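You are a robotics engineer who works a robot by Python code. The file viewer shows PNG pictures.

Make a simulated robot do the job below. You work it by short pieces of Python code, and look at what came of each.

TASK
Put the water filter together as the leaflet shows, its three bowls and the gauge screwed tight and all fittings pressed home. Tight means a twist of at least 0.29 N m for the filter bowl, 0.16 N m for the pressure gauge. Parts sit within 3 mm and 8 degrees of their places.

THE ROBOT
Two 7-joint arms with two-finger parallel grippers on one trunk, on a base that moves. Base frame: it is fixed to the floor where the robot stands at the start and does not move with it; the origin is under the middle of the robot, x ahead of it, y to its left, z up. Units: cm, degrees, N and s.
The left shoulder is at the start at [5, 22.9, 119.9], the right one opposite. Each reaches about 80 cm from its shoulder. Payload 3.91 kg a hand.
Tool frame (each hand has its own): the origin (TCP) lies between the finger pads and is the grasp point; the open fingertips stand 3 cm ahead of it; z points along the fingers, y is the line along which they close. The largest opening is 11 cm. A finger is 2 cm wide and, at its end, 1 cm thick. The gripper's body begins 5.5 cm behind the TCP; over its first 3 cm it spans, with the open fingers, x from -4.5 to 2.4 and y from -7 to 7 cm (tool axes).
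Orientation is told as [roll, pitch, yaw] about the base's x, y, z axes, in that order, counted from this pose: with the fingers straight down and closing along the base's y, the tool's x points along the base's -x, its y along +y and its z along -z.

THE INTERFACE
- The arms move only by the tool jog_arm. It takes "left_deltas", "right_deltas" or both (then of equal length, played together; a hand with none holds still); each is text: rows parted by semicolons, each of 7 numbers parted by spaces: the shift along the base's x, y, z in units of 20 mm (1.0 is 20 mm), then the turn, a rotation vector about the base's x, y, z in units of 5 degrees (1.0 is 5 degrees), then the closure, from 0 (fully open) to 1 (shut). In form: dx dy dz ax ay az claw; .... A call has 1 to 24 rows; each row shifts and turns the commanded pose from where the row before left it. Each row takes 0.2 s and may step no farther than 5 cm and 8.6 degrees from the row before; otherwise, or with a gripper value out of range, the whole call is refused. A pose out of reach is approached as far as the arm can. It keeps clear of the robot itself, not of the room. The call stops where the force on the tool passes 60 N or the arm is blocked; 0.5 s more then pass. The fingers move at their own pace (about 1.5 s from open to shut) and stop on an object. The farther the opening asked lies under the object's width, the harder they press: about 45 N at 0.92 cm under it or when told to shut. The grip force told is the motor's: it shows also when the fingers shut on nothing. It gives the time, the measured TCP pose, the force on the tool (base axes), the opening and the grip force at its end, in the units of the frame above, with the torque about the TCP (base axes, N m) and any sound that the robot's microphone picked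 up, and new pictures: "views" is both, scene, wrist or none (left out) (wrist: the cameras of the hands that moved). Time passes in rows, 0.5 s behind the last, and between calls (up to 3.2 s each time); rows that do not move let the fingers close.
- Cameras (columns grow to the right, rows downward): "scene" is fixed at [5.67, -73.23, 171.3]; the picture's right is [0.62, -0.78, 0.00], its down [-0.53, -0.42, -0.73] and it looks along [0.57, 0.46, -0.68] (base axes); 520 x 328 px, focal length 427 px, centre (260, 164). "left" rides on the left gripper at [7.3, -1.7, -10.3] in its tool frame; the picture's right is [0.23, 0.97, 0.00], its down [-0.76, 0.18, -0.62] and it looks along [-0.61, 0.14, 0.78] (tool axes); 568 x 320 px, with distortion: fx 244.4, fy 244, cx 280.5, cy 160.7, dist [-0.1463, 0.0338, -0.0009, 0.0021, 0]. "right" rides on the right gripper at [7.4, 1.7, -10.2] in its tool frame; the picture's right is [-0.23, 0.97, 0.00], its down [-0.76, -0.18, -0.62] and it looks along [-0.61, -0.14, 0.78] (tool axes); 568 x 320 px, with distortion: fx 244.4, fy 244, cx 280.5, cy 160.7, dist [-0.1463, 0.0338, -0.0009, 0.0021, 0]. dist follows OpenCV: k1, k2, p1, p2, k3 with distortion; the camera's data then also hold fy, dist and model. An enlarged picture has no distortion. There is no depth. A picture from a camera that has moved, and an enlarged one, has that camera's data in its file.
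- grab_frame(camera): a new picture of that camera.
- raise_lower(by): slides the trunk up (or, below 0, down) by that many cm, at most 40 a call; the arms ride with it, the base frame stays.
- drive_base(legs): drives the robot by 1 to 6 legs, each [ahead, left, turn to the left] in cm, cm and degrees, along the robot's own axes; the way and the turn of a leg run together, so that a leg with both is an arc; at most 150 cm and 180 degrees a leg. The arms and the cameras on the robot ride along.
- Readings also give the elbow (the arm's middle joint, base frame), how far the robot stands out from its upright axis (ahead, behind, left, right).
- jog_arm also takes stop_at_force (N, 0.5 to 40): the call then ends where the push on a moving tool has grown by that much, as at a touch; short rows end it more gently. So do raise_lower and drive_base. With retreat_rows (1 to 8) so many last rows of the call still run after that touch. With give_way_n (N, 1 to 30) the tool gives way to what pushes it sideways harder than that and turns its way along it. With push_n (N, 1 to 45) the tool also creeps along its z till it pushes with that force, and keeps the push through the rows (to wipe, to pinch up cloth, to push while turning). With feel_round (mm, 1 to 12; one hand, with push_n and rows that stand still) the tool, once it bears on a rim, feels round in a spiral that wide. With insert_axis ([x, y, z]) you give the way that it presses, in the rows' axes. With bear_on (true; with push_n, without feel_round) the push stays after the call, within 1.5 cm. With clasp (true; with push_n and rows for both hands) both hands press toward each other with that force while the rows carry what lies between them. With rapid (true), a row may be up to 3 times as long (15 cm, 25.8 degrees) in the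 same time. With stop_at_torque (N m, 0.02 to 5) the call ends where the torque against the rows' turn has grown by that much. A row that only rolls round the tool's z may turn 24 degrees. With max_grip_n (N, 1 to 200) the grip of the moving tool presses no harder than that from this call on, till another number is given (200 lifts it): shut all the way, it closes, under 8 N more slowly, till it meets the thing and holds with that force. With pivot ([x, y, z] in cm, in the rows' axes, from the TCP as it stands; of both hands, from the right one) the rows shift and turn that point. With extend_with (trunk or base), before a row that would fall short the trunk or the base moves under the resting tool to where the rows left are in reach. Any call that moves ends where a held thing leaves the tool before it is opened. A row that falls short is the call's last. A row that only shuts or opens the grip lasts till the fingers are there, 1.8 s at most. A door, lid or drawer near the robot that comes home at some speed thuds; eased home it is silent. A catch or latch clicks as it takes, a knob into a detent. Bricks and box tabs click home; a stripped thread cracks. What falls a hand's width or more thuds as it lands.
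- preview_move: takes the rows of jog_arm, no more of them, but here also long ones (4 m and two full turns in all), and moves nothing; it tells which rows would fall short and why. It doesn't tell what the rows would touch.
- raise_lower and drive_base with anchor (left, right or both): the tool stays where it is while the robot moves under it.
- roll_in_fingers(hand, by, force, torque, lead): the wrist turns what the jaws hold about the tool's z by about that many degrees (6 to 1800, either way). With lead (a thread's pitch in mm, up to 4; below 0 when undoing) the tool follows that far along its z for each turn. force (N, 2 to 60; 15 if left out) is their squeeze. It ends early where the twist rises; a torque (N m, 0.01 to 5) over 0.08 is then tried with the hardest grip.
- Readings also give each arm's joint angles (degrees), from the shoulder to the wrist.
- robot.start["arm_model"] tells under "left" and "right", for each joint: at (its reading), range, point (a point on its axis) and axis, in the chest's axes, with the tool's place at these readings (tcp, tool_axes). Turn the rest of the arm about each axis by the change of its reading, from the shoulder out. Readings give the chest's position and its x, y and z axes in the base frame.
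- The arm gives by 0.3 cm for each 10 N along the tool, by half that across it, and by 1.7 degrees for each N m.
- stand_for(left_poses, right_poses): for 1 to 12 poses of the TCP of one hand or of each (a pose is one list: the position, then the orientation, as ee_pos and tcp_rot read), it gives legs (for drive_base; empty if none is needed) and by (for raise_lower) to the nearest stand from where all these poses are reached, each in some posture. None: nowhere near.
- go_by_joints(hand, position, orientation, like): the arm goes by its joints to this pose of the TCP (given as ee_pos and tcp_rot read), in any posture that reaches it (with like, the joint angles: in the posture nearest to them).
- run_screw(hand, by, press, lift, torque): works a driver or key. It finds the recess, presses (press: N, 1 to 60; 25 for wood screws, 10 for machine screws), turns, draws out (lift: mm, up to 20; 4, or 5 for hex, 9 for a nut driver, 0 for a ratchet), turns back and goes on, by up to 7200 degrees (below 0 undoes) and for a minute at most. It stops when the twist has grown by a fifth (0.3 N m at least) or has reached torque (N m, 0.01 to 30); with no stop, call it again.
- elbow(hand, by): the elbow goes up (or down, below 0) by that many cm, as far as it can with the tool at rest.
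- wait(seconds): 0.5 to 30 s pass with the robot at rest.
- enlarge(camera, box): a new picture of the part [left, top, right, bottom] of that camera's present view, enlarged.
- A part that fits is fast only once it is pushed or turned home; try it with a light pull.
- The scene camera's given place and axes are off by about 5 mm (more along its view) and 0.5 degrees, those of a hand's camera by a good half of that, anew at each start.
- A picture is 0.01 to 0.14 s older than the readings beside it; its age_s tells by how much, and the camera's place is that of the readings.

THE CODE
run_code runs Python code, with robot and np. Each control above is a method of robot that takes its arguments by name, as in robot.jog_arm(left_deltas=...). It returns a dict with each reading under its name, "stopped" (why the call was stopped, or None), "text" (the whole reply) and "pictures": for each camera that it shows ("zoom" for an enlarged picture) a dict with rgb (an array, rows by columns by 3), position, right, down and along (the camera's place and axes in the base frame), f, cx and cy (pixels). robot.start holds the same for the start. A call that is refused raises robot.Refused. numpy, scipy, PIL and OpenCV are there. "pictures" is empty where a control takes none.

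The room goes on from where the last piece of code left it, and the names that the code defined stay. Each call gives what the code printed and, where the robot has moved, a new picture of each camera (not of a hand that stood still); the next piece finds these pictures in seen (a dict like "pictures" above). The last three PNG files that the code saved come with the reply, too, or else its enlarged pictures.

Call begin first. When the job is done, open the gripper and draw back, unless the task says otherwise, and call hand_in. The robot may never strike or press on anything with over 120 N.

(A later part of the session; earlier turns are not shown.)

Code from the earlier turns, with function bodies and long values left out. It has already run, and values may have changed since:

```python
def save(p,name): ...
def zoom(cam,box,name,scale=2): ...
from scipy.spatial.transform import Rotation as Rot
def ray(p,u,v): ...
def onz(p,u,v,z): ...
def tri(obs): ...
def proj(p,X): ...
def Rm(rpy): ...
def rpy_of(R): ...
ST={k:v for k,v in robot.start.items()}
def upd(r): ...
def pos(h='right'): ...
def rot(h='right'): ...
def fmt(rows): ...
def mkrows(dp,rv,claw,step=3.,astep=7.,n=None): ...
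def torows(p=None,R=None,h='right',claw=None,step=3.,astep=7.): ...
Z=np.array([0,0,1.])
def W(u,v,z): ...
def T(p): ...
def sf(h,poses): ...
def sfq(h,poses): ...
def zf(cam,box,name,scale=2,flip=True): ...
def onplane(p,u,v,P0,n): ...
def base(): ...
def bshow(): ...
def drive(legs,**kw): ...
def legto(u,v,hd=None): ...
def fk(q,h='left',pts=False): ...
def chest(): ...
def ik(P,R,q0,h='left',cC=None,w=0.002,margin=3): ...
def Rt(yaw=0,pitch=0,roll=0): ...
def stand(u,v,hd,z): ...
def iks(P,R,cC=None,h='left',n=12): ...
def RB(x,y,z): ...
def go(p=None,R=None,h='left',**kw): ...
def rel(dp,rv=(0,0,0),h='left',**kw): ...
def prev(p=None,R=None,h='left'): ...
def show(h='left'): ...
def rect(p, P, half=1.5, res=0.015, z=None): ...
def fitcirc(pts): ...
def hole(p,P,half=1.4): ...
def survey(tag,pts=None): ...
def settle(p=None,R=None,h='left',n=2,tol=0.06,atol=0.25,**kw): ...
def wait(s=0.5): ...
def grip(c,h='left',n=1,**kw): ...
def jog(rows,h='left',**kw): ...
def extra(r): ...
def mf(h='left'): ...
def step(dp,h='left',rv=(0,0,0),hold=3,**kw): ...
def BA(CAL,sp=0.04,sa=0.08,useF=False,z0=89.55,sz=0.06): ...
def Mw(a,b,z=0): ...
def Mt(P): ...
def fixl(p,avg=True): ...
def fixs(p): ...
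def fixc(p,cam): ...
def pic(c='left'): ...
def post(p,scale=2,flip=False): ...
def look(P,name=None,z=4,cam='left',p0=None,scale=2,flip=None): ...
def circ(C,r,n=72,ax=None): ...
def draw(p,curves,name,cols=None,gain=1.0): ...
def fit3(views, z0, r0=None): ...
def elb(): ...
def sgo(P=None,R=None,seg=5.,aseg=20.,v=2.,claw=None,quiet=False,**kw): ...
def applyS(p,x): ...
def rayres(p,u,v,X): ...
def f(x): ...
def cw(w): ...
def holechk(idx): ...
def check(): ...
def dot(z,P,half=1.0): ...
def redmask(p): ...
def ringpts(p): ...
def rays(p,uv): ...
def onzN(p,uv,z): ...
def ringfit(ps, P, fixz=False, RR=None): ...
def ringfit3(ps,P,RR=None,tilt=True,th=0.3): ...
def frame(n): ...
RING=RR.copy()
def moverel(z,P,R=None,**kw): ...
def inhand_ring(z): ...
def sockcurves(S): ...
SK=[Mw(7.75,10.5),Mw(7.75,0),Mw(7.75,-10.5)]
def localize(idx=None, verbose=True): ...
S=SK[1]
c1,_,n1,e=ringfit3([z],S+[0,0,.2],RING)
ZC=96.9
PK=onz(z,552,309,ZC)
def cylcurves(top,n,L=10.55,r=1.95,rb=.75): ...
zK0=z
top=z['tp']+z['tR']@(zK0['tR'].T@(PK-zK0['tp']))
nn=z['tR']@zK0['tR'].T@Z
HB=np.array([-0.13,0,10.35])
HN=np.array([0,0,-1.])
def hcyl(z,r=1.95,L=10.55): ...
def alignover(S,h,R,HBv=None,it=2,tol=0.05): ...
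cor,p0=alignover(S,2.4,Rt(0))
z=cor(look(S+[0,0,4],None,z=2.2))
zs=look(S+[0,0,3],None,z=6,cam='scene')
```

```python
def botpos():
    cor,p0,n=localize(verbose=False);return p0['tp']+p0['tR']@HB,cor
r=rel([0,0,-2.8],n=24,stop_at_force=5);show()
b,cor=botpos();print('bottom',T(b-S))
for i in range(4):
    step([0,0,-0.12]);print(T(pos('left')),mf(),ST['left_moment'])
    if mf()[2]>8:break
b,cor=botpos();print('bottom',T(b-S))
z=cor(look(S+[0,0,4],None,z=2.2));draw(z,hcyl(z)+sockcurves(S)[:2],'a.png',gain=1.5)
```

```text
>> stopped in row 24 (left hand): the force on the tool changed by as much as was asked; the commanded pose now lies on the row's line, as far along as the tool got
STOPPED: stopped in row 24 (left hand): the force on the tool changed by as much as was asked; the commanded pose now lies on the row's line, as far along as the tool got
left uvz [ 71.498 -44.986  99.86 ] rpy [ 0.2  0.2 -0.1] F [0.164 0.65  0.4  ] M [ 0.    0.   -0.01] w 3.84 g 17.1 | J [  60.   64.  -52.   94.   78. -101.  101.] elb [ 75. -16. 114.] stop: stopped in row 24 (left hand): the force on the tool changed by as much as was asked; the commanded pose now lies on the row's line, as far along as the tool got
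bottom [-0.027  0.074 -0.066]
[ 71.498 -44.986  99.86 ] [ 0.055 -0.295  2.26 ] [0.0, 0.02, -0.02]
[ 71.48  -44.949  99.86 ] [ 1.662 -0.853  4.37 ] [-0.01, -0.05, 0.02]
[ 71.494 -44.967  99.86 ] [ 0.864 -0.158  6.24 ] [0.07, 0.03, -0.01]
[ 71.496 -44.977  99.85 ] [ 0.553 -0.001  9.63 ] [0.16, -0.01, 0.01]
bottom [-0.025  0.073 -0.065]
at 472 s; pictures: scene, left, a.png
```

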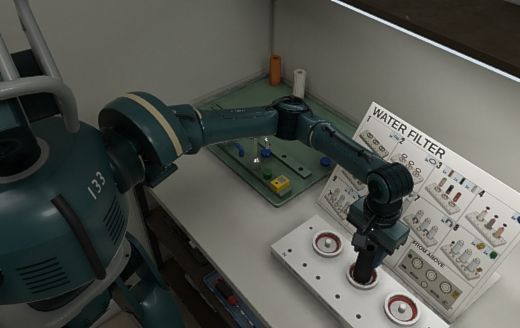

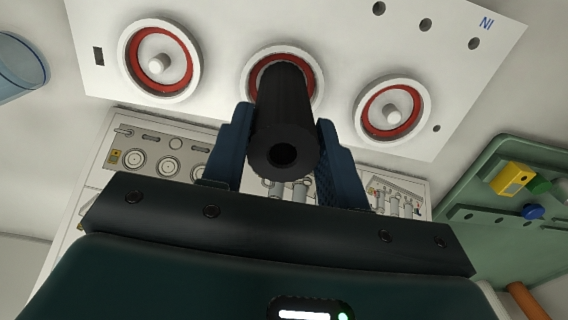

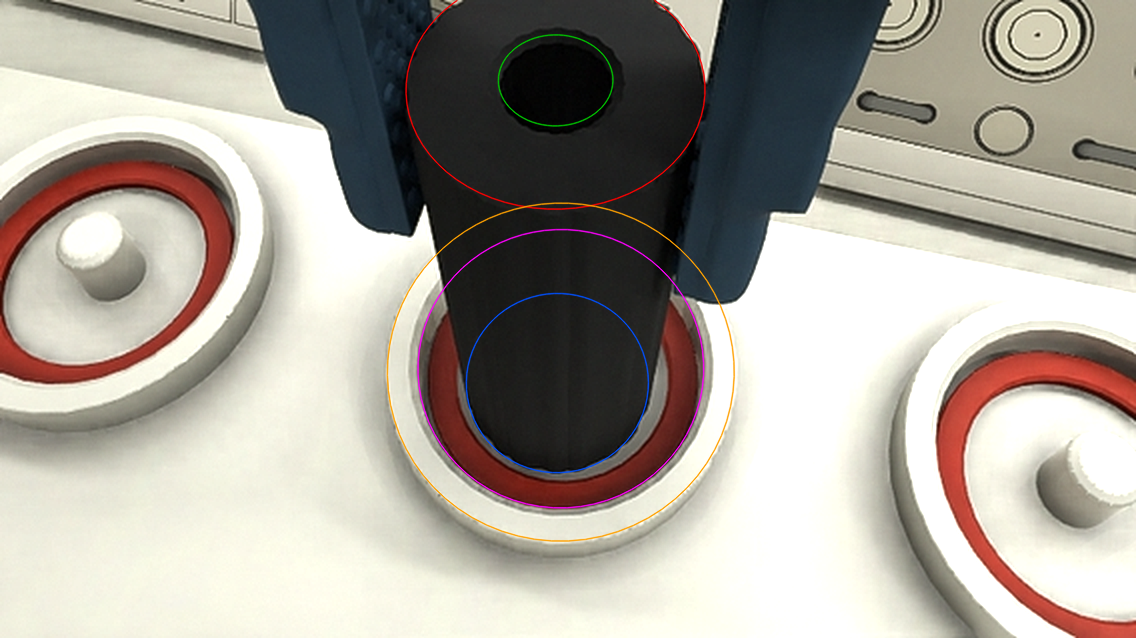

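```python
step([0,0,0.3]);grip(cw(6.0),n=2);rel([0,0,7],step=1.5);show()
sgo(W(72,-40,109));sgo(W(78,-28,109))
drive([legto(22,3.5),[0,0,6]]);show()
PW=W(110.27,16.41,ZC);Rw=Rt(6,-22)
G=np.array([0,0,1.2])
tgt=PW-[0,0,1.9]-Rw@G
prev(tgt,Rw)
```

```text
left uvz [ 71.482 -44.867 106.7  ] rpy [ 0.1  0.3 -0.1] F [-0.715  0.457  0.9  ] M [-0.041  0.001 -0.03 ] w 5.95 g 0.1 | J [  69.   64.  -52.   94.   82. -109.  102.] elb [ 75. -17. 116.] stop: None
left uvz [ 71.83  -40.255 109.01 ] rpy [ 0.   0.2 -0.2] F [-0.272 -0.162 -0.9  ] M [-0.003 -0.031  0.01 ] w 5.95 g 0.0 | J [  68.   73.  -49.  102.   88. -110.  103.] elb [ 76. -12. 118.] stop: None
left uvz [ 78.062 -27.898 108.91 ] rpy [ 0.   0.3 -0.2] F [ 0.467  0.205 -0.2  ] M [-0.01  -0.002 -0.02 ] w 5.95 g 0.1 | J [ 62. 102. -52. 110.  99. -98.  87.] elb [ 75.   2. 123.] stop: None
base [ 22.48  -0.93 -82.4 ] uv [22.155  3.919] hd -70.0 chest [ 22.046   3.813 120.2  ] out [36.9, 29.5, 59.2, 58.4] trunk [-42.1, 8.2]
left uvz [ 79.673  -8.029 108.96 ] rpy [0.1 0.2 6.2] F [0.457 0.715 0.4  ] M [ 0.015  0.024 -0.01 ] w 5.95 g 0.1 | J [ 62. 102. -52. 110.  99. -98.  87.] elb [ 73.  21. 124.] stop: None
every row is in reach
at 483 s; pictures: scene, right, left
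```

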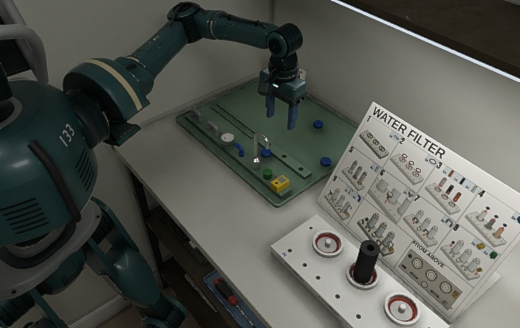

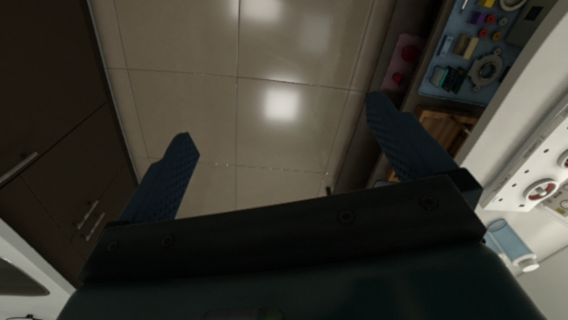

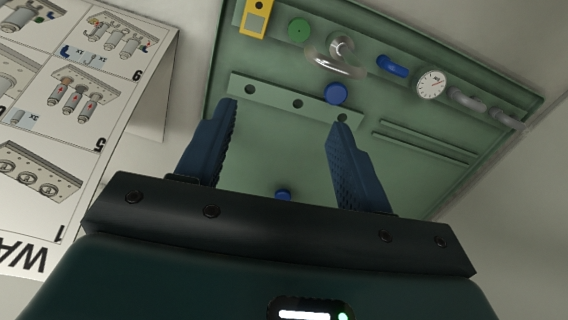

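```python
sgo(W(99,-6,105),Rt(6,-5));sgo(W(108,4,103),Rw);sgo(tgt+[0,0,5.5],Rw);wait()
z=look(PW-[0,0,3],None,z=2.2);draw(z,cylcurves(PW,Z),'a.png',gain=1.6)
zo=look(W(110.2,28.6,93),None,z=2.2);draw(zo,cylcurves(W(110.2,28.6,ZC),Z),'b.png',gain=1.6)
```

```text
left uvz [ 98.992  -5.972 104.8  ] rpy [ 0.  -4.7  5.8] F [ 0.314 -0.033  1.2  ] M [0.02  0.004 0.   ] w 5.95 g 0.1 | J [ 59.  86. -49.  64.  80. -96.  52.] elb [ 76.  14. 119.] stop: None
left uvz [108.002   3.995 103.36 ] rpy [ -0.3 -22.    6.1] F [ 0.098  0.021 -0.3  ] M [-0.025 -0.026  0.   ] w 5.95 g 0.0 | J [ 51.  95. -55.  56.  81. -71.  41.] elb [ 74.  18. 122.] stop: None
left uvz [109.955  16.301 101.5  ] rpy [  0.2 -22.4   5.9] F [-0.293 -0.064  1.1  ] M [-0.006  0.029  0.   ] w 5.95 g 0.0 | J [ 51. 101. -72.  44. 102. -60.  21.] elb [ 73.  20. 123.] stop: None
at 495 s; pictures: scene, left, a.png, b.png
```

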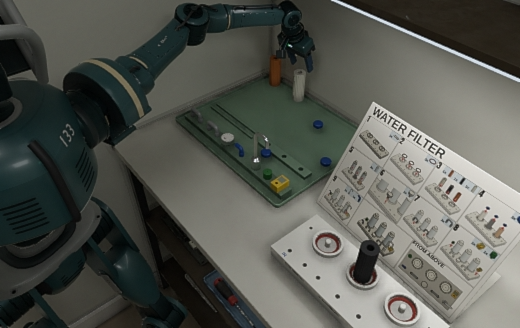

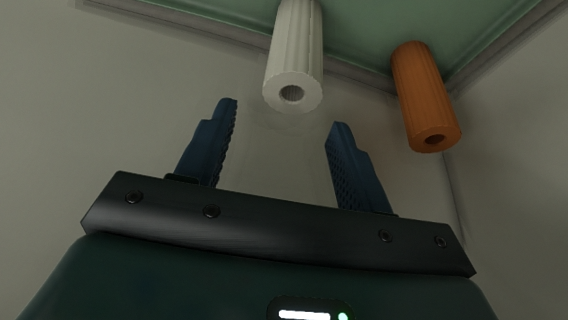

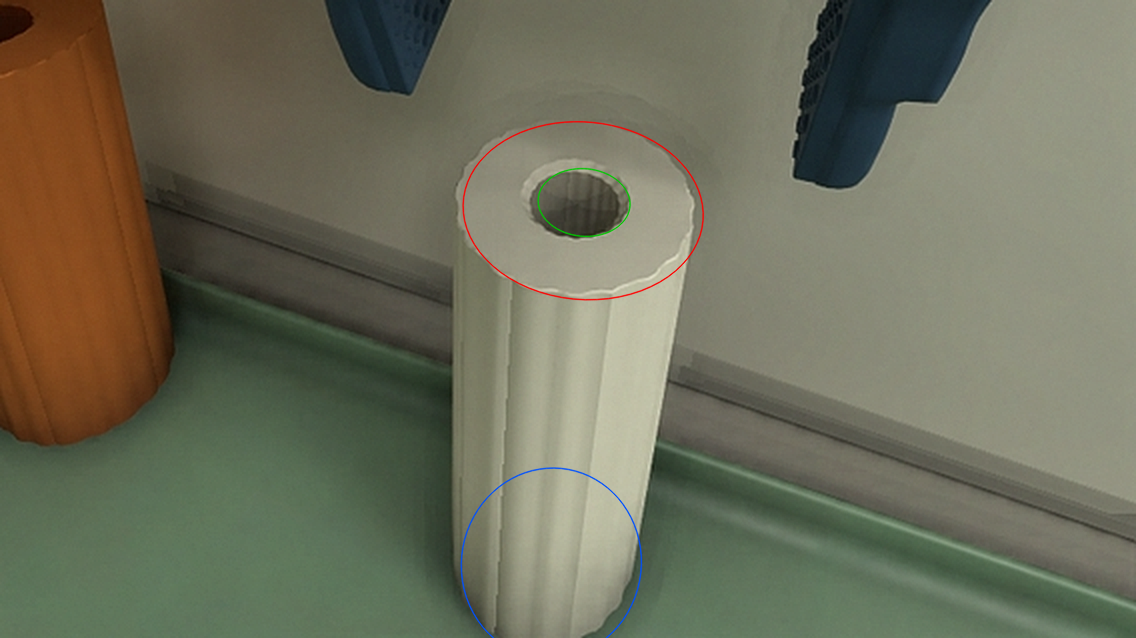

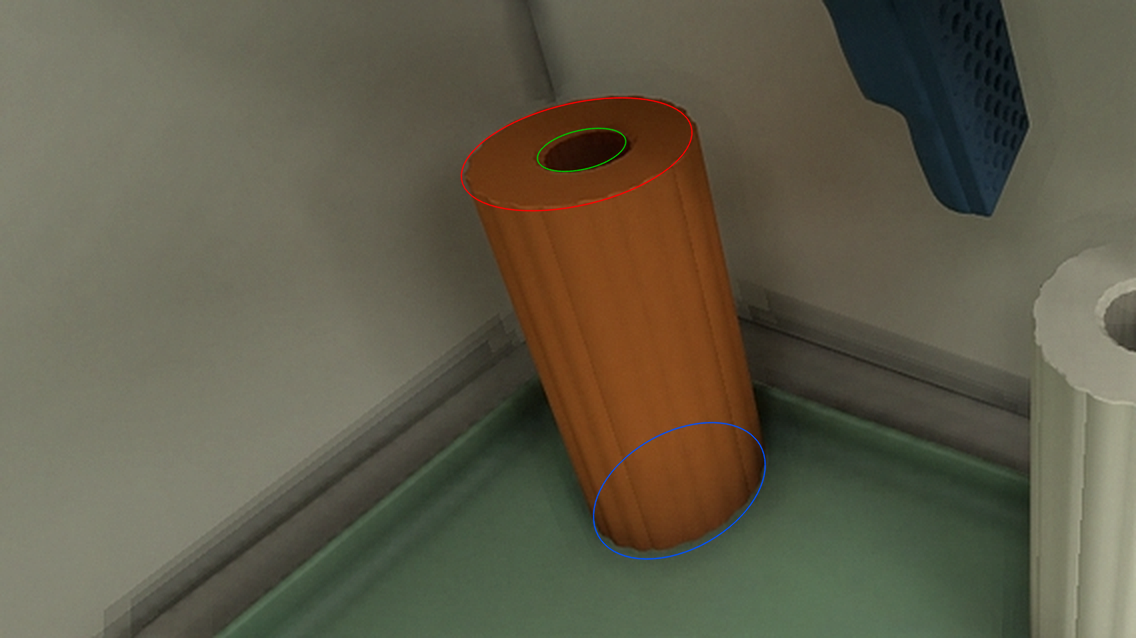

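```python
PW=onz(z,576,198,ZC);print(T(PW))
moverel(z,PW-[0,0,1.9]-Rw@G,Rw,step=0.8,stop_at_force=4);wait();show()
assert not ST['stopped']
z=look(PW-[0,0,4],None,z=1.8);draw(z,cylcurves(PW,Z),'a.png',gain=1.6);zW0=z
grip(1.0,n=2,max_grip_n=20);show()
rel(W(-0.6,0,3),step=0.6);wait();show()
z=look(PW-[0,0,1],None,z=1.8)
HB=zW0['tR'].T@(PW-[0,0,10.55]-zW0['tp']);HN=zW0['tR'].T@Z;HB[1]=0;HN[1]=0;print(HB,HN)
draw(z,hcyl(z),'b.png',gain=1.6)
```

```text
[110.276  16.547  96.9  ]
left uvz [109.775  16.467  96.15 ] rpy [  0.1 -21.9   5.9] F [ 1.334 -0.014  0.   ] M [ 0.012 -0.008  0.01 ] w 5.95 g 0.2 | J [ 50.  98. -83.  42. 111. -52.  20.] elb [ 74.  19. 122.] stop: None
left uvz [109.777  16.457  96.15 ] rpy [  0.1 -21.9   5.9] F [-0.662 -0.248  0.5  ] M [-0.033 -0.038  0.   ] w 3.73 g 16.8 | J [ 50.  98. -83.  42. 111. -52.  20.] elb [ 74.  19. 122.] stop: None
left uvz [109.197  16.626  99.08 ] rpy [  0.1 -21.9   5.9] F [-0.334  1.053 -0.2  ] M [ 0.002 -0.01   0.   ] w 3.73 g 16.7 | J [ 50. 102. -78.  47. 107. -55.  22.] elb [ 73.  20. 123.] stop: None
[3.203 0.    9.232] [-0.373  0.    -0.928]
at 501 s; pictures: scene, left, a.png, b.png
```

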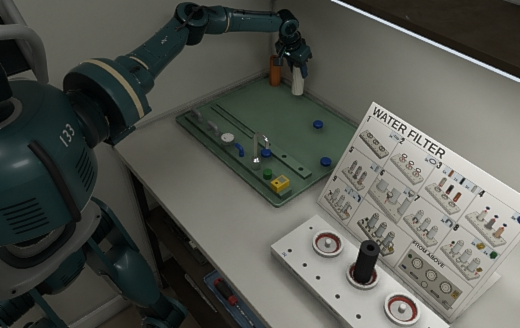

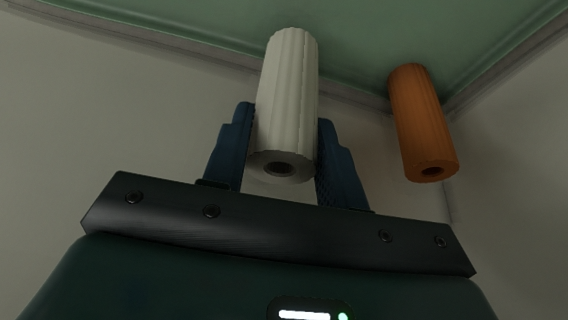

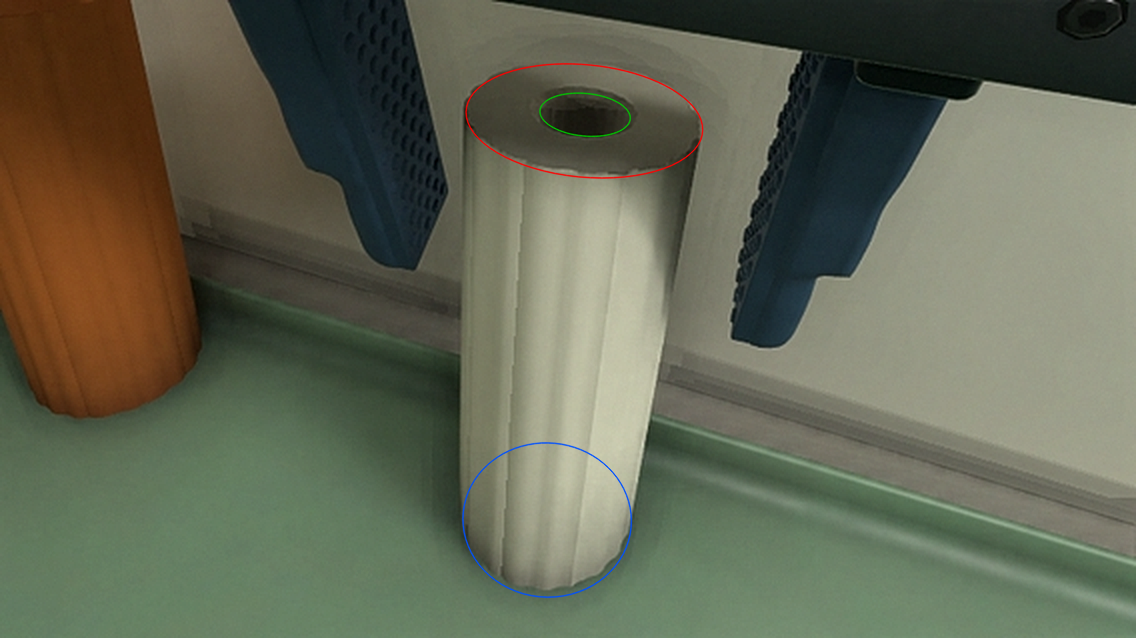

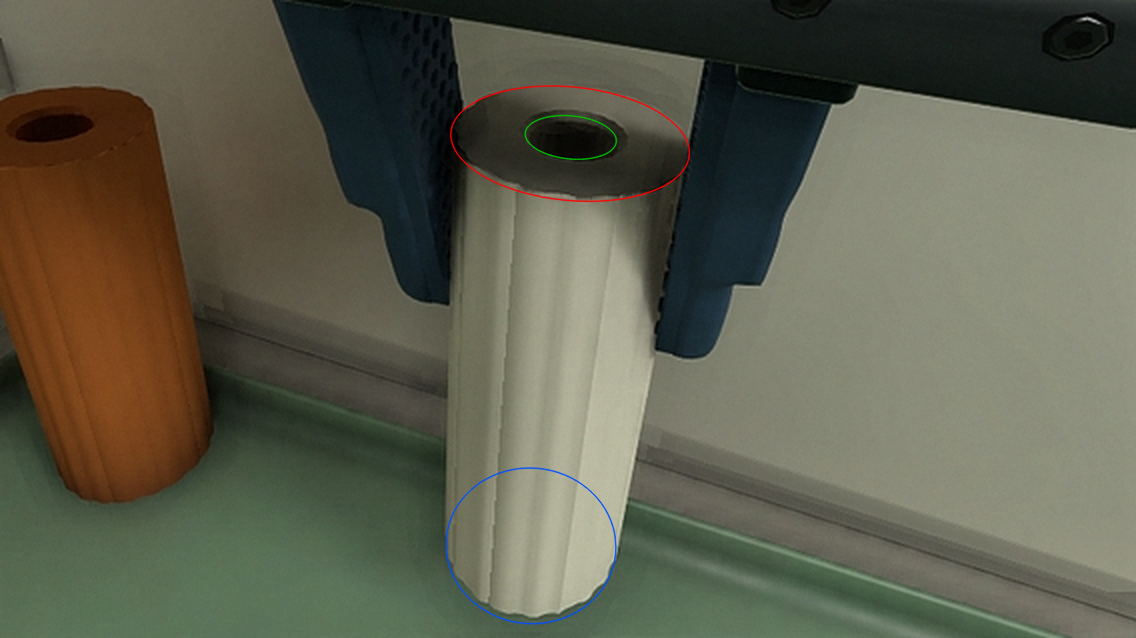

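```python
Rw=Rt(0,-22)
sgo(W(108,14,103));sgo(W(105,-4,103),Rw);sgo(W(86,-14,106));sgo(W(74,-24,106))
S=SK[0]
sgo(S+[0,0,5]-Rw@HB,Rw);sgo(S+[0,0,2.9]-Rw@HB,Rw);wait()
cor,p0=alignover(S,2.4,Rw)
z=cor(look(S+[0,0,4],None,z=2.2));draw(z,hcyl(z)+sockcurves(S)[:2],'a.png',gain=1.0)
zs=look(S+[0,0,3],None,z=6,cam='scene');draw(zs,hcyl(z)+sockcurves(S)[:2],'b.png',gain=1.3)
```

```text
left uvz [107.968  13.878 103.26 ] rpy [  0.1 -21.9   5.9] F [-0.205  0.467 -0.7  ] M [ 0.    0.   -0.02] w 3.73 g 17.7 | J [ 51. 105. -69.  55.  97. -62.  30.] elb [ 73.  22. 124.] stop: None
left uvz [105.034  -3.927 102.7  ] rpy [  0.  -22.2   0.6] F [-0.684 -0.15  -0.8  ] M [-0.004  0.02  -0.01 ] w 3.73 g 16.9 | J [ 50.  90. -50.  65.  74. -75.  48.] elb [ 75.  16. 120.] stop: None
left uvz [ 85.864 -13.927 106.09 ] rpy [  0.  -22.2   0.6] F [ 0.238 -0.152 -0.8  ] M [ 0.012 -0.008  0.03 ] w 3.73 g 17.3 | J [ 51.  90. -44. 107.  70. -95.  85.] elb [ 75.  16. 120.] stop: None
left uvz [ 74.175 -24.053 106.02 ] rpy [ -0.1 -22.1   0.6] F [ 0.412 -0.012 -1.1  ] M [-0.002  0.01   0.01 ] w 3.73 g 17.4 | J [  68.   66.  -57.  111.   64. -112.  105.] elb [ 76.   4. 116.] stop: None
left uvz [ 71.26  -34.728 104.18 ] rpy [ -0.1 -22.   -0.4] F [-0.021  0.098  0.   ] M [-0.006  0.029 -0.02 ] w 3.73 g 17.3 | J [  79.   48.  -71.   91.   61. -108.  106.] elb [ 73.  -6. 116.] stop: None
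left uvz [ 71.046 -34.642 102.17 ] rpy [ -0.1 -21.8   0. ] F [ 0.586  0.129 -0.8  ] M [ 0.031 -0.003  0.01 ] w 3.73 g 17.1 | J [  77.   48.  -72.   91.   60. -106.  107.] elb [ 73.  -6. 115.] stop: None
loc [7] [ 0.01  -0.038 -0.009] [-0.009  0.001 -0.006] cost 0.1
  err [ 0.063  0.11  -0.475] [ 0.097 -0.162  0.061]
loc [7] [ 0.022 -0.093 -0.024] [-0.022  0.003 -0.015] cost 0.5
  err [ 0.175 -0.127 -0.041] [ 0.105 -0.163  0.04 ]
loc [7] [-0.029 -0.041 -0.035] [-0.009  0.013 -0.003] cost 0.2
  err [-0.115 -0.119  0.016] [-0.243  0.169 -0.066]
at 522 s; pictures: scene, left, a.png, b.png
```

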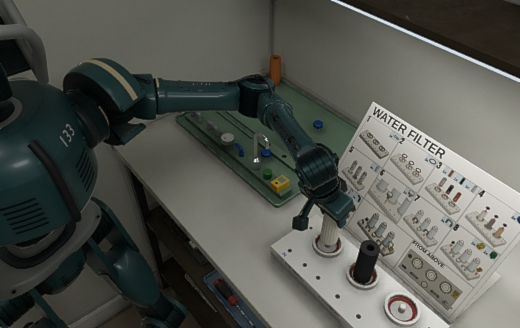

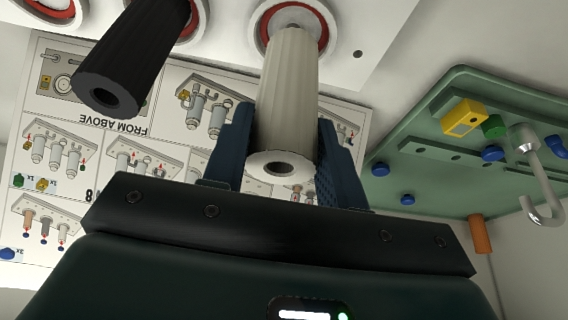

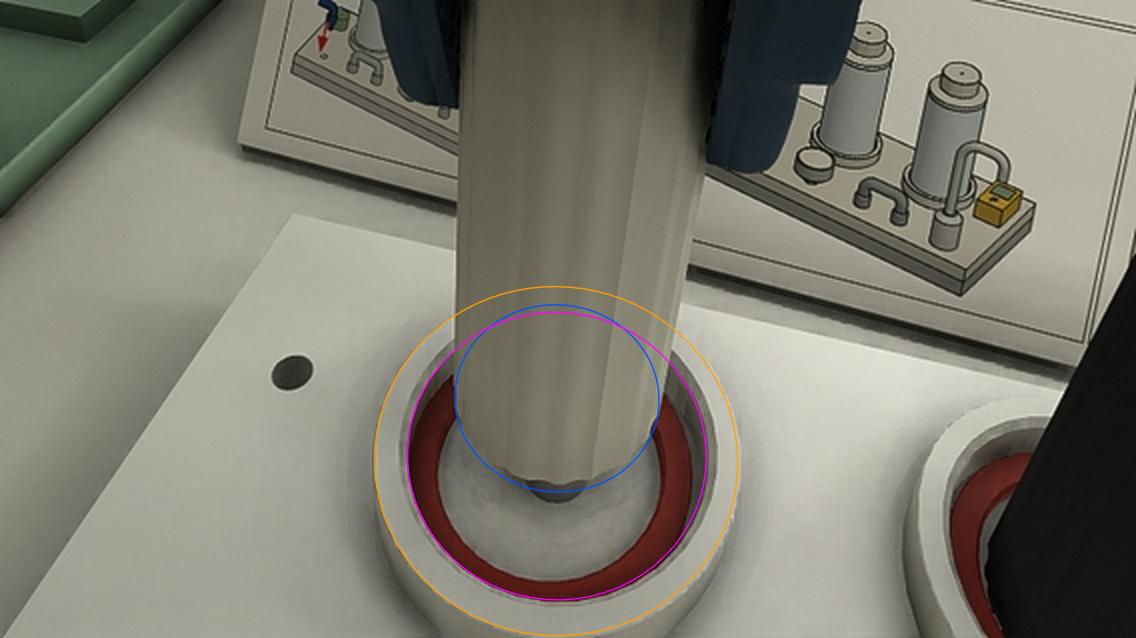

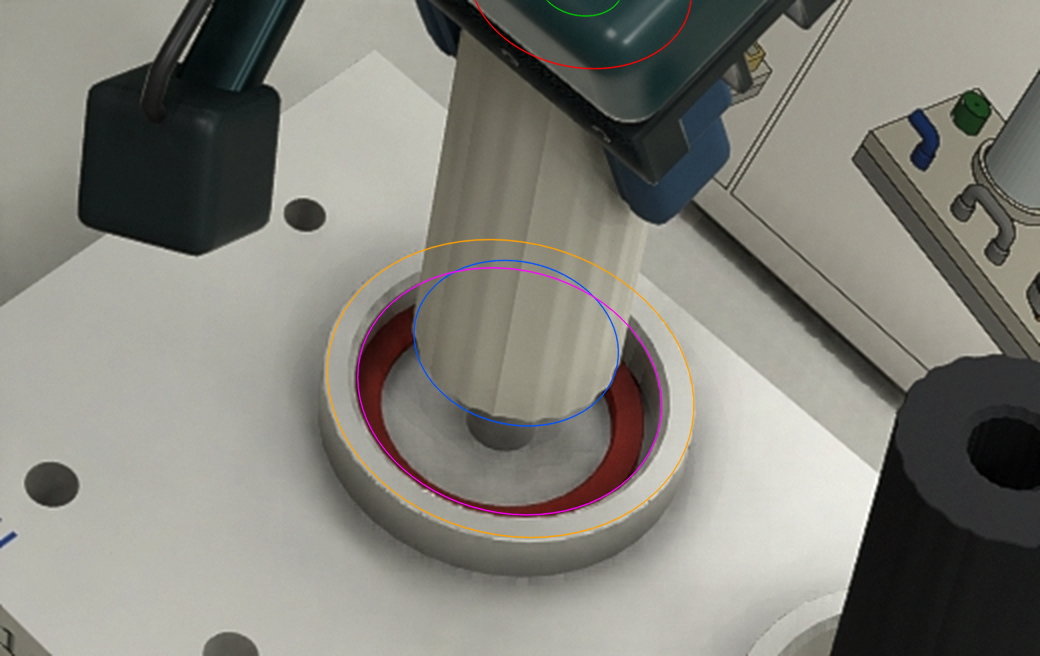

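```python
HB=HB+Rw.T@W(0.09,0,0.05)
rel(W(-0.2,-0.1,-0.2),n=2)
r=rel([0,0,-2.7],n=24,stop_at_force=4);show()
b,cor=botpos();print('bottom',T(b-S))
if b[2]-S[2]<0.3:
  for i in range(4):
    step([0,0,-0.12]);print(T(pos('left')),mf(),ST['left_moment'])
    if mf()[2]>5:break
b,cor=botpos();print('bottom',T(b-S))
z=cor(look(S+[0,0,4],None,z=2.2));draw(z,hcyl(z)+sockcurves(S)[:2],'a.png',gain=1.0)
```

```text
>> stopped in row 23 (left hand): the force on the tool changed by as much as was asked; the commanded pose now lies on the row's line, as far along as the tool got
STOPPED: stopped in row 23 (left hand): the force on the tool changed by as much as was asked; the commanded pose now lies on the row's line, as far along as the tool got
left uvz [ 71.064 -34.628  99.35 ] rpy [  0.3 -22.   -0.1] F [-0.684 -0.15   0.4  ] M [-0.034  0.013 -0.03 ] w 3.73 g 17.4 | J [  74.   47.  -74.   91.   59. -103.  108.] elb [ 73.  -6. 115.] stop: stopped in row 23 (left hand): the force on the tool changed by as much as was asked; the commanded pose now lies on the row's line, as far along as the tool got
bottom [-0.072  0.014  0.039]
[ 71.054 -34.63   99.35 ] [0.177 0.592 2.62 ] [-0.07, -0.03, -0.01]
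[ 71.04  -34.613  99.35 ] [1.012 0.519 6.19 ] [-0.01, -0.03, 0.0]
bottom [-0.079  0.007  0.033]
at 529 s; pictures: scene, left, a.png
```

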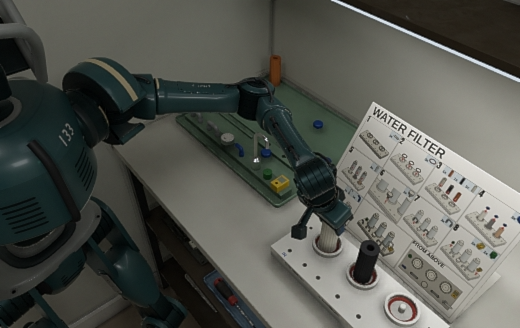

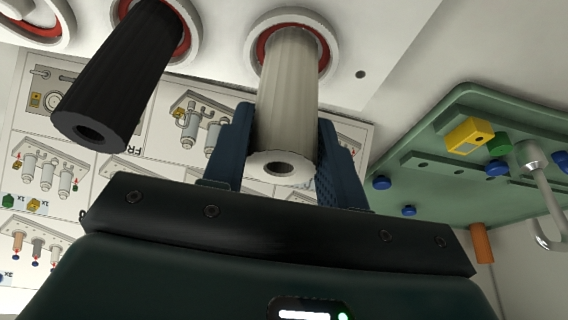

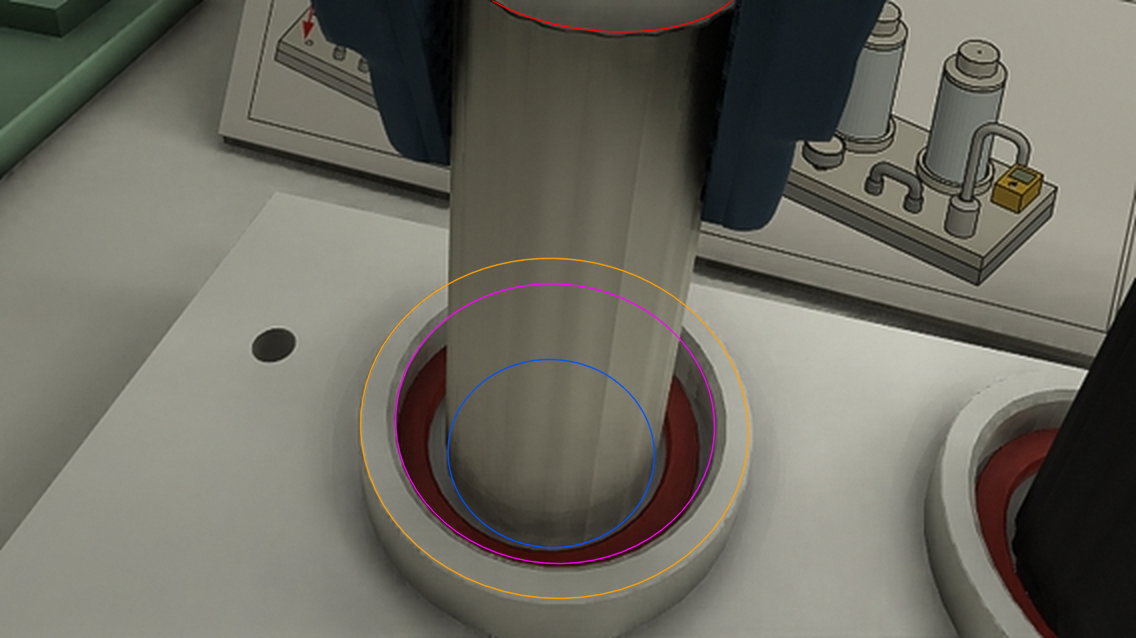

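```python
step([0,0,0.2]);grip(cw(6.0),n=2);rel([0,0,7],step=1.5);show()
sgo(W(80,-22,108))
drive([[0,0,6]]);show()
PO=W(110.2,28.55,ZC);Ro=Rt(10,-28)
tgt=PO-[0,0,1.9]-Ro@G
sgo(W(100,-6,105),Rt(6,-15));sgo(W(109,6,103),Ro)
prev(tgt,Ro)
sgo(W(109.3,18,102.5),Ro);sgo(tgt+[0,0,5.3],Ro);wait()
z=look(PO-[0,0,3],None,z=1.8);draw(z,cylcurves(PO,Z),'a.png',gain=1.8)
```

```text
left uvz [ 70.992 -34.767 106.12 ] rpy [  0.3 -22.2  -0.2] F [ 0.064 -0.293 -0.3  ] M [0.   0.   0.01] w 5.97 g 0.0 | J [  84.   47.  -75.   90.   64. -108.  107.] elb [ 73.  -7. 119.] stop: None
left uvz [ 79.897 -21.669 108.17 ] rpy [  0.2 -22.1  -0.2] F [-0.662 -0.248 -0.5  ] M [ 0.022 -0.005  0.   ] w 5.97 g 0.1 | J [  87.   75.  -75.  105.   70. -105.   96.] elb [ 76.   8. 120.] stop: None
base [ 22.36  -0.99 -76.8 ] uv [22.051  3.835] hd -64.39999999999999 chest [ 21.982   3.871 119.69 ] out [49.0, 29.5, 58.6, 58.4] trunk [-41.7, 8.6]
left uvz [ 82.246 -15.449 108.15 ] rpy [  0.4 -22.1   5.7] F [0.  0.  0.1] M [-0.01  -0.002  0.01 ] w 5.97 g 0.0 | J [  87.   75.  -75.  105.   70. -105.   96.] elb [ 76.  13. 120.] stop: None
left uvz [ 99.881  -6.012 104.79 ] rpy [ -0.1 -14.8   5.9] F [-0.434  0.109  0.3  ] M [ 0.014 -0.017 -0.02 ] w 5.97 g 0.1 | J [ 82.  79. -72.  68.  72. -90.  57.] elb [ 75.  16. 119.] stop: None
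left uvz [109.163   6.022 103.34 ] rpy [ -0.1 -28.3  10.1] F [-0.033 -0.314  0.2  ] M [ 0.012 -0.008 -0.02 ] w 5.97 g 0.0 | J [ 75.  86. -72.  56.  68. -71.  47.] elb [ 74.  19. 119.] stop: None
every row is in reach
left uvz [109.371  17.975 102.48 ] rpy [  0.1 -27.9   9.9] F [1.217 0.984 0.   ] M [ 0.057 -0.028  0.04 ] w 5.97 g 0.0 | J [ 70.  98. -76.  54.  81. -63.  34.] elb [ 72.  25. 121.] stop: None
left uvz [109.505  28.499 101.15 ] rpy [ -0.2 -28.3  10. ] F [ 0.326  0.379 -0.2  ] M [-0.004  0.02   0.01 ] w 5.97 g 0.1 | J [ 71. 102. -87.  41.  97. -55.  15.] elb [ 71.  27. 121.] stop: None
at 552 s; pictures: scene, right, left, a.png
```

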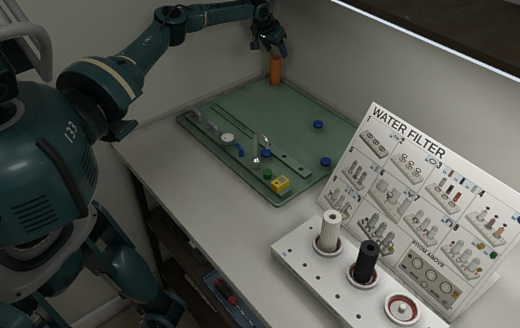

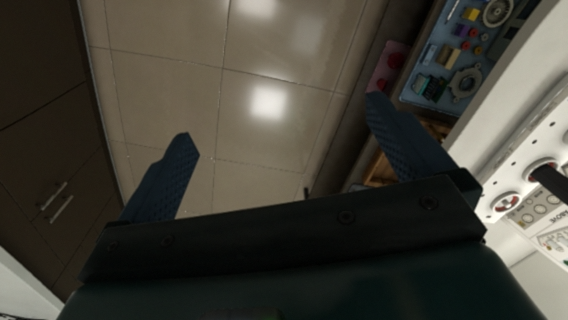

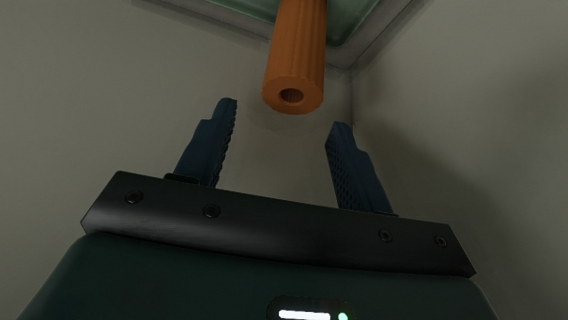

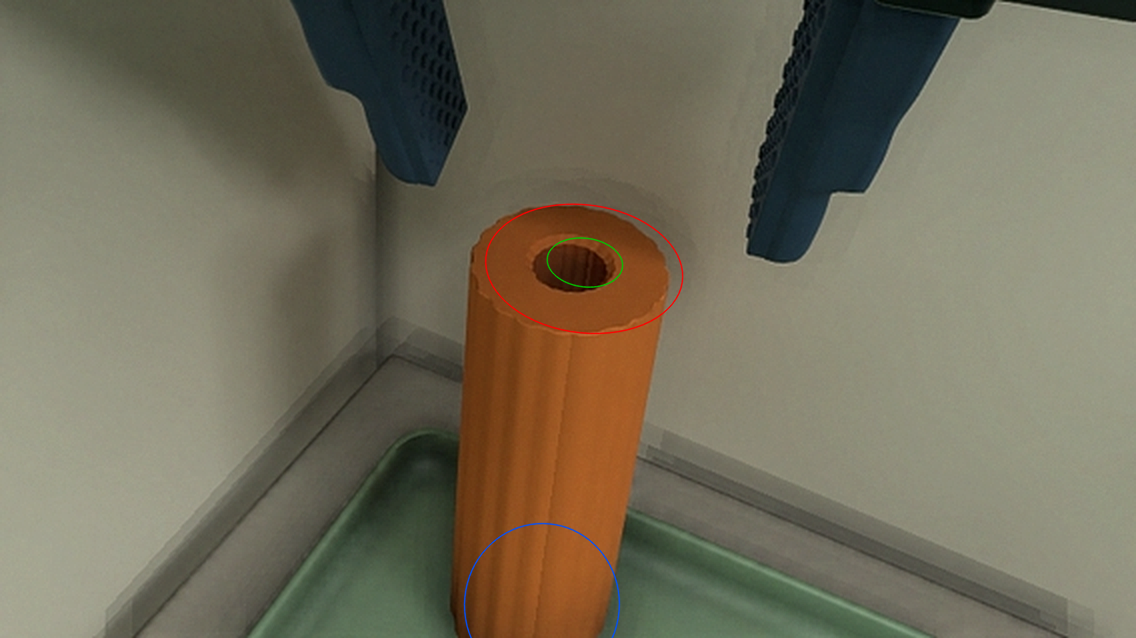

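```python
print('table corner',T(onz(z,394,355,86)))
PO=onz(z,571,262,ZC);print(T(PO))
moverel(z,PO-[0,0,1.9]-Ro@G,Ro,step=0.8,stop_at_force=4);wait();show()
assert not ST['stopped']
z=look(PO-[0,0,4],None,z=1.8);draw(z,cylcurves(PO,Z),'a.png',gain=1.6);zW0=z
grip(1.0,n=2,max_grip_n=20);show()
rel(W(-0.2,-0.6,3),step=0.6);wait();show()
z=look(PO-[0,0,1],None,z=1.8)
HB=zW0['tR'].T@(PO-[0,0,10.5]-zW0['tp']);HN=zW0['tR'].T@Z;HB[1]=0;HN[1]=0;print(HB,HN)
draw(z,hcyl(z,L=10.5),'b.png',gain=1.6)
```

```text
table corner [115.467  36.647  86.   ]
[110.041  28.776  96.9  ]
left uvz [109.557  28.726  96.39 ] rpy [  0.2 -28.    9.9] F [ 0.205 -0.467 -0.5  ] M [ 0.041 -0.001  0.   ] w 5.97 g 0.1 | J [  71.   98. -101.   37.  110.  -48.   12.] elb [ 72.  25. 120.] stop: None
left uvz [109.555  28.736  96.39 ] rpy [  0.3 -28.   10. ] F [-0.141  0.174 -0.3  ] M [-0.027 -0.016  0.   ] w 3.92 g 17.5 | J [  71.   98. -101.   37.  110.  -47.   12.] elb [ 72.  25. 120.] stop: None
left uvz [109.166  27.944  99.2  ] rpy [  0.3 -27.9   9.9] F [ 0.207  0.455 -1.2  ] M [-0.023 -0.036  0.01 ] w 3.92 g 18.2 | J [ 70. 101. -91.  42. 100. -52.  17.] elb [ 71.  26. 121.] stop: None
[4.316 0.    8.932] [-0.47   0.    -0.883]
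at 559 s; pictures: scene, left, a.png, b.png
```

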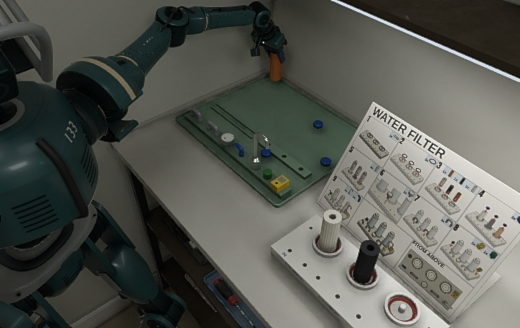

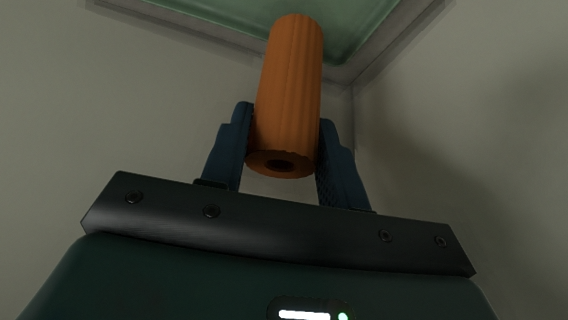

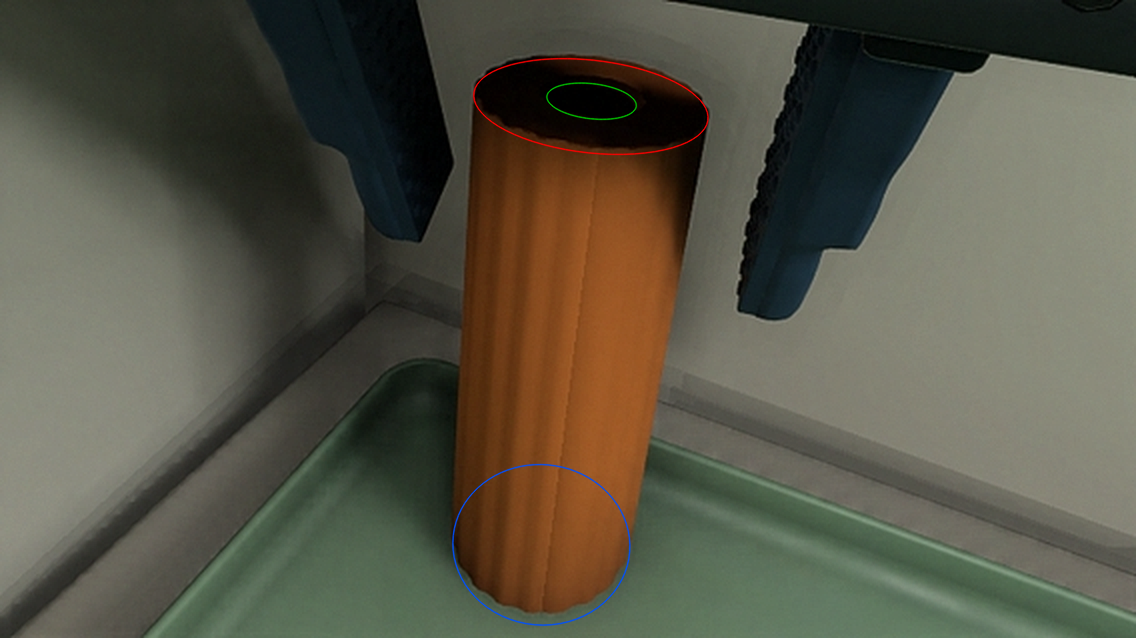

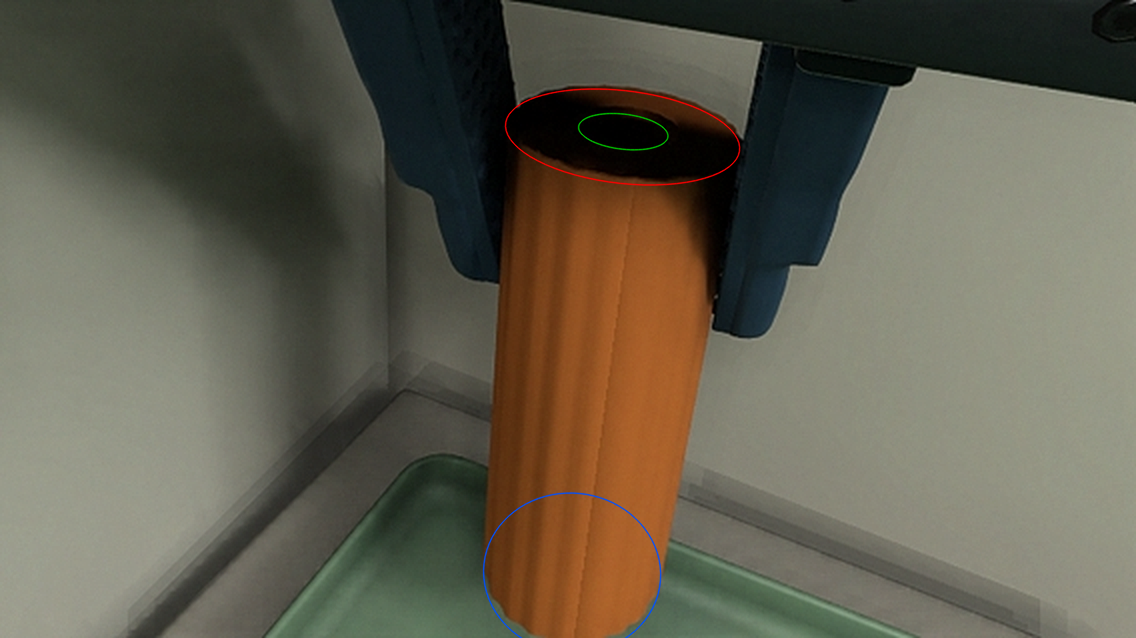

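```python
HB=HB+Ro.T@W(0.25,0,0)
sgo(W(109,16,103));Ro=Rt(0,-28);sgo(W(106,-4,103),Ro);sgo(W(88,-15,105));sgo(W(72,-22,104));sgo(W(63,-26,104))
drive([legto(21,-12)]);show()
S=SK[2]
sgo(W(63,-55.5,104),Ro);sgo(S+[0,0,4.5]-Ro@HB,Ro);sgo(S+[0,0,2.9]-Ro@HB,Ro);wait()
cor,p0=alignover(S,2.4,Ro,it=1)
z=cor(look(S+[0,0,4],None,z=2.2));draw(z,hcyl(z,L=10.5)+sockcurves(S)[:2],'a.png',gain=1.0)
zs=look(S+[0,0,3],None,z=6,cam='scene');draw(zs,hcyl(z,L=10.5)+sockcurves(S)[:2],'b.png',gain=1.3)
```

```text
left uvz [109.367  16.131 102.98 ] rpy [  0.2 -28.    9.9] F [ 0.193 -0.879 -1.   ] M [ 0.017  0.014 -0.01 ] w 3.92 g 17.8 | J [ 68.  97. -73.  55.  78. -65.  37.] elb [ 72.  24. 120.] stop: None
left uvz [105.763  -4.125 102.9  ] rpy [  0.2 -27.8   0. ] F [ 0.098  0.021 -1.5  ] M [-0.002  0.01   0.04 ] w 3.92 g 18.1 | J [ 70.  81. -66.  64.  64. -74.  50.] elb [ 75.  17. 119.] stop: None
left uvz [ 87.956 -14.829 105.19 ] rpy [  0.1 -28.    0.1] F [-0.055 -0.217 -0.7  ] M [-0.026  0.025 -0.02 ] w 3.92 g 18.3 | J [ 69.  77. -62. 101.  59. -96.  83.] elb [ 75.  15. 118.] stop: None
left uvz [ 72.204 -21.886 103.89 ] rpy [  0.1 -28.    0.1] F [-0.641 -0.346 -1.6  ] M [-0.016  0.027 -0.03 ] w 3.92 g 18.4 | J [  73.   59.  -70.  115.   58. -111.  111.] elb [ 75.   5. 116.] stop: None
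left uvz [ 62.848 -26.042 103.84 ] rpy [  0.2 -27.9  -0.1] F [-0.371 -1.106 -0.5  ] M [0.007 0.063 0.02 ] w 3.92 g 17.5 | J [  91.   44.  -91.  114.   70. -108.  131.] elb [ 73.  -3. 121.] stop: None
base [ 17.95 -16.07 -76.1 ] uv [ 20.982 -11.841] hd -63.699999999999996 chest [ 21.03  -12.014 120.54 ] out [49.8, 29.5, 48.7, 58.6] trunk [-42.5, 7.8]
left uvz [ 61.797 -41.938 103.88 ] rpy [  0.4 -27.9  -0.1] F [-0.35  -1.203 -1.1  ] M [0.047 0.021 0.01 ] w 3.92 g 17.5 | J [  91.   44.  -91.  114.   70. -108.  130.] elb [ 72. -19. 121.] stop: None
left uvz [ 62.984 -55.346 104.16 ] rpy [ -0.  -27.8  -0.1] F [-0.152 -0.238 -1.1  ] M [-0.012  0.008 -0.02 ] w 3.92 g 18.1 | J [ 95.  23. -98.  77.  71. -99. 116.] elb [ 66. -28. 123.] stop: None
left uvz [ 71.08  -55.614 103.88 ] rpy [ -0.2 -28.2   0.2] F [-0.152 -0.238 -1.1  ] M [0.003 0.031 0.01 ] w 3.92 g 18.0 | J [ 94.  28. -97.  69.  68. -93. 105.] elb [ 68. -26. 123.] stop: None
left uvz [ 70.904 -55.509 102.44 ] rpy [  0.1 -27.9   0.1] F [ 0.231  1.279 -1.2  ] M [0.02  0.004 0.01 ] w 3.92 g 17.9 | J [ 93.  28. -97.  69.  68. -92. 106.] elb [ 68. -26. 122.] stop: None
loc [] [0. 0. 0.] [0. 0. 0.] cost 0.0
  err [ 0.012 -0.196 -0.544] [-0.045 -0.057 -0.025]
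loc [] [0. 0. 0.] [0. 0. 0.] cost 0.0
  err [0.039 0.194 0.057] [-0.077 -0.092 -0.081]
at 589 s; pictures: scene, right, left, a.png, b.png
```

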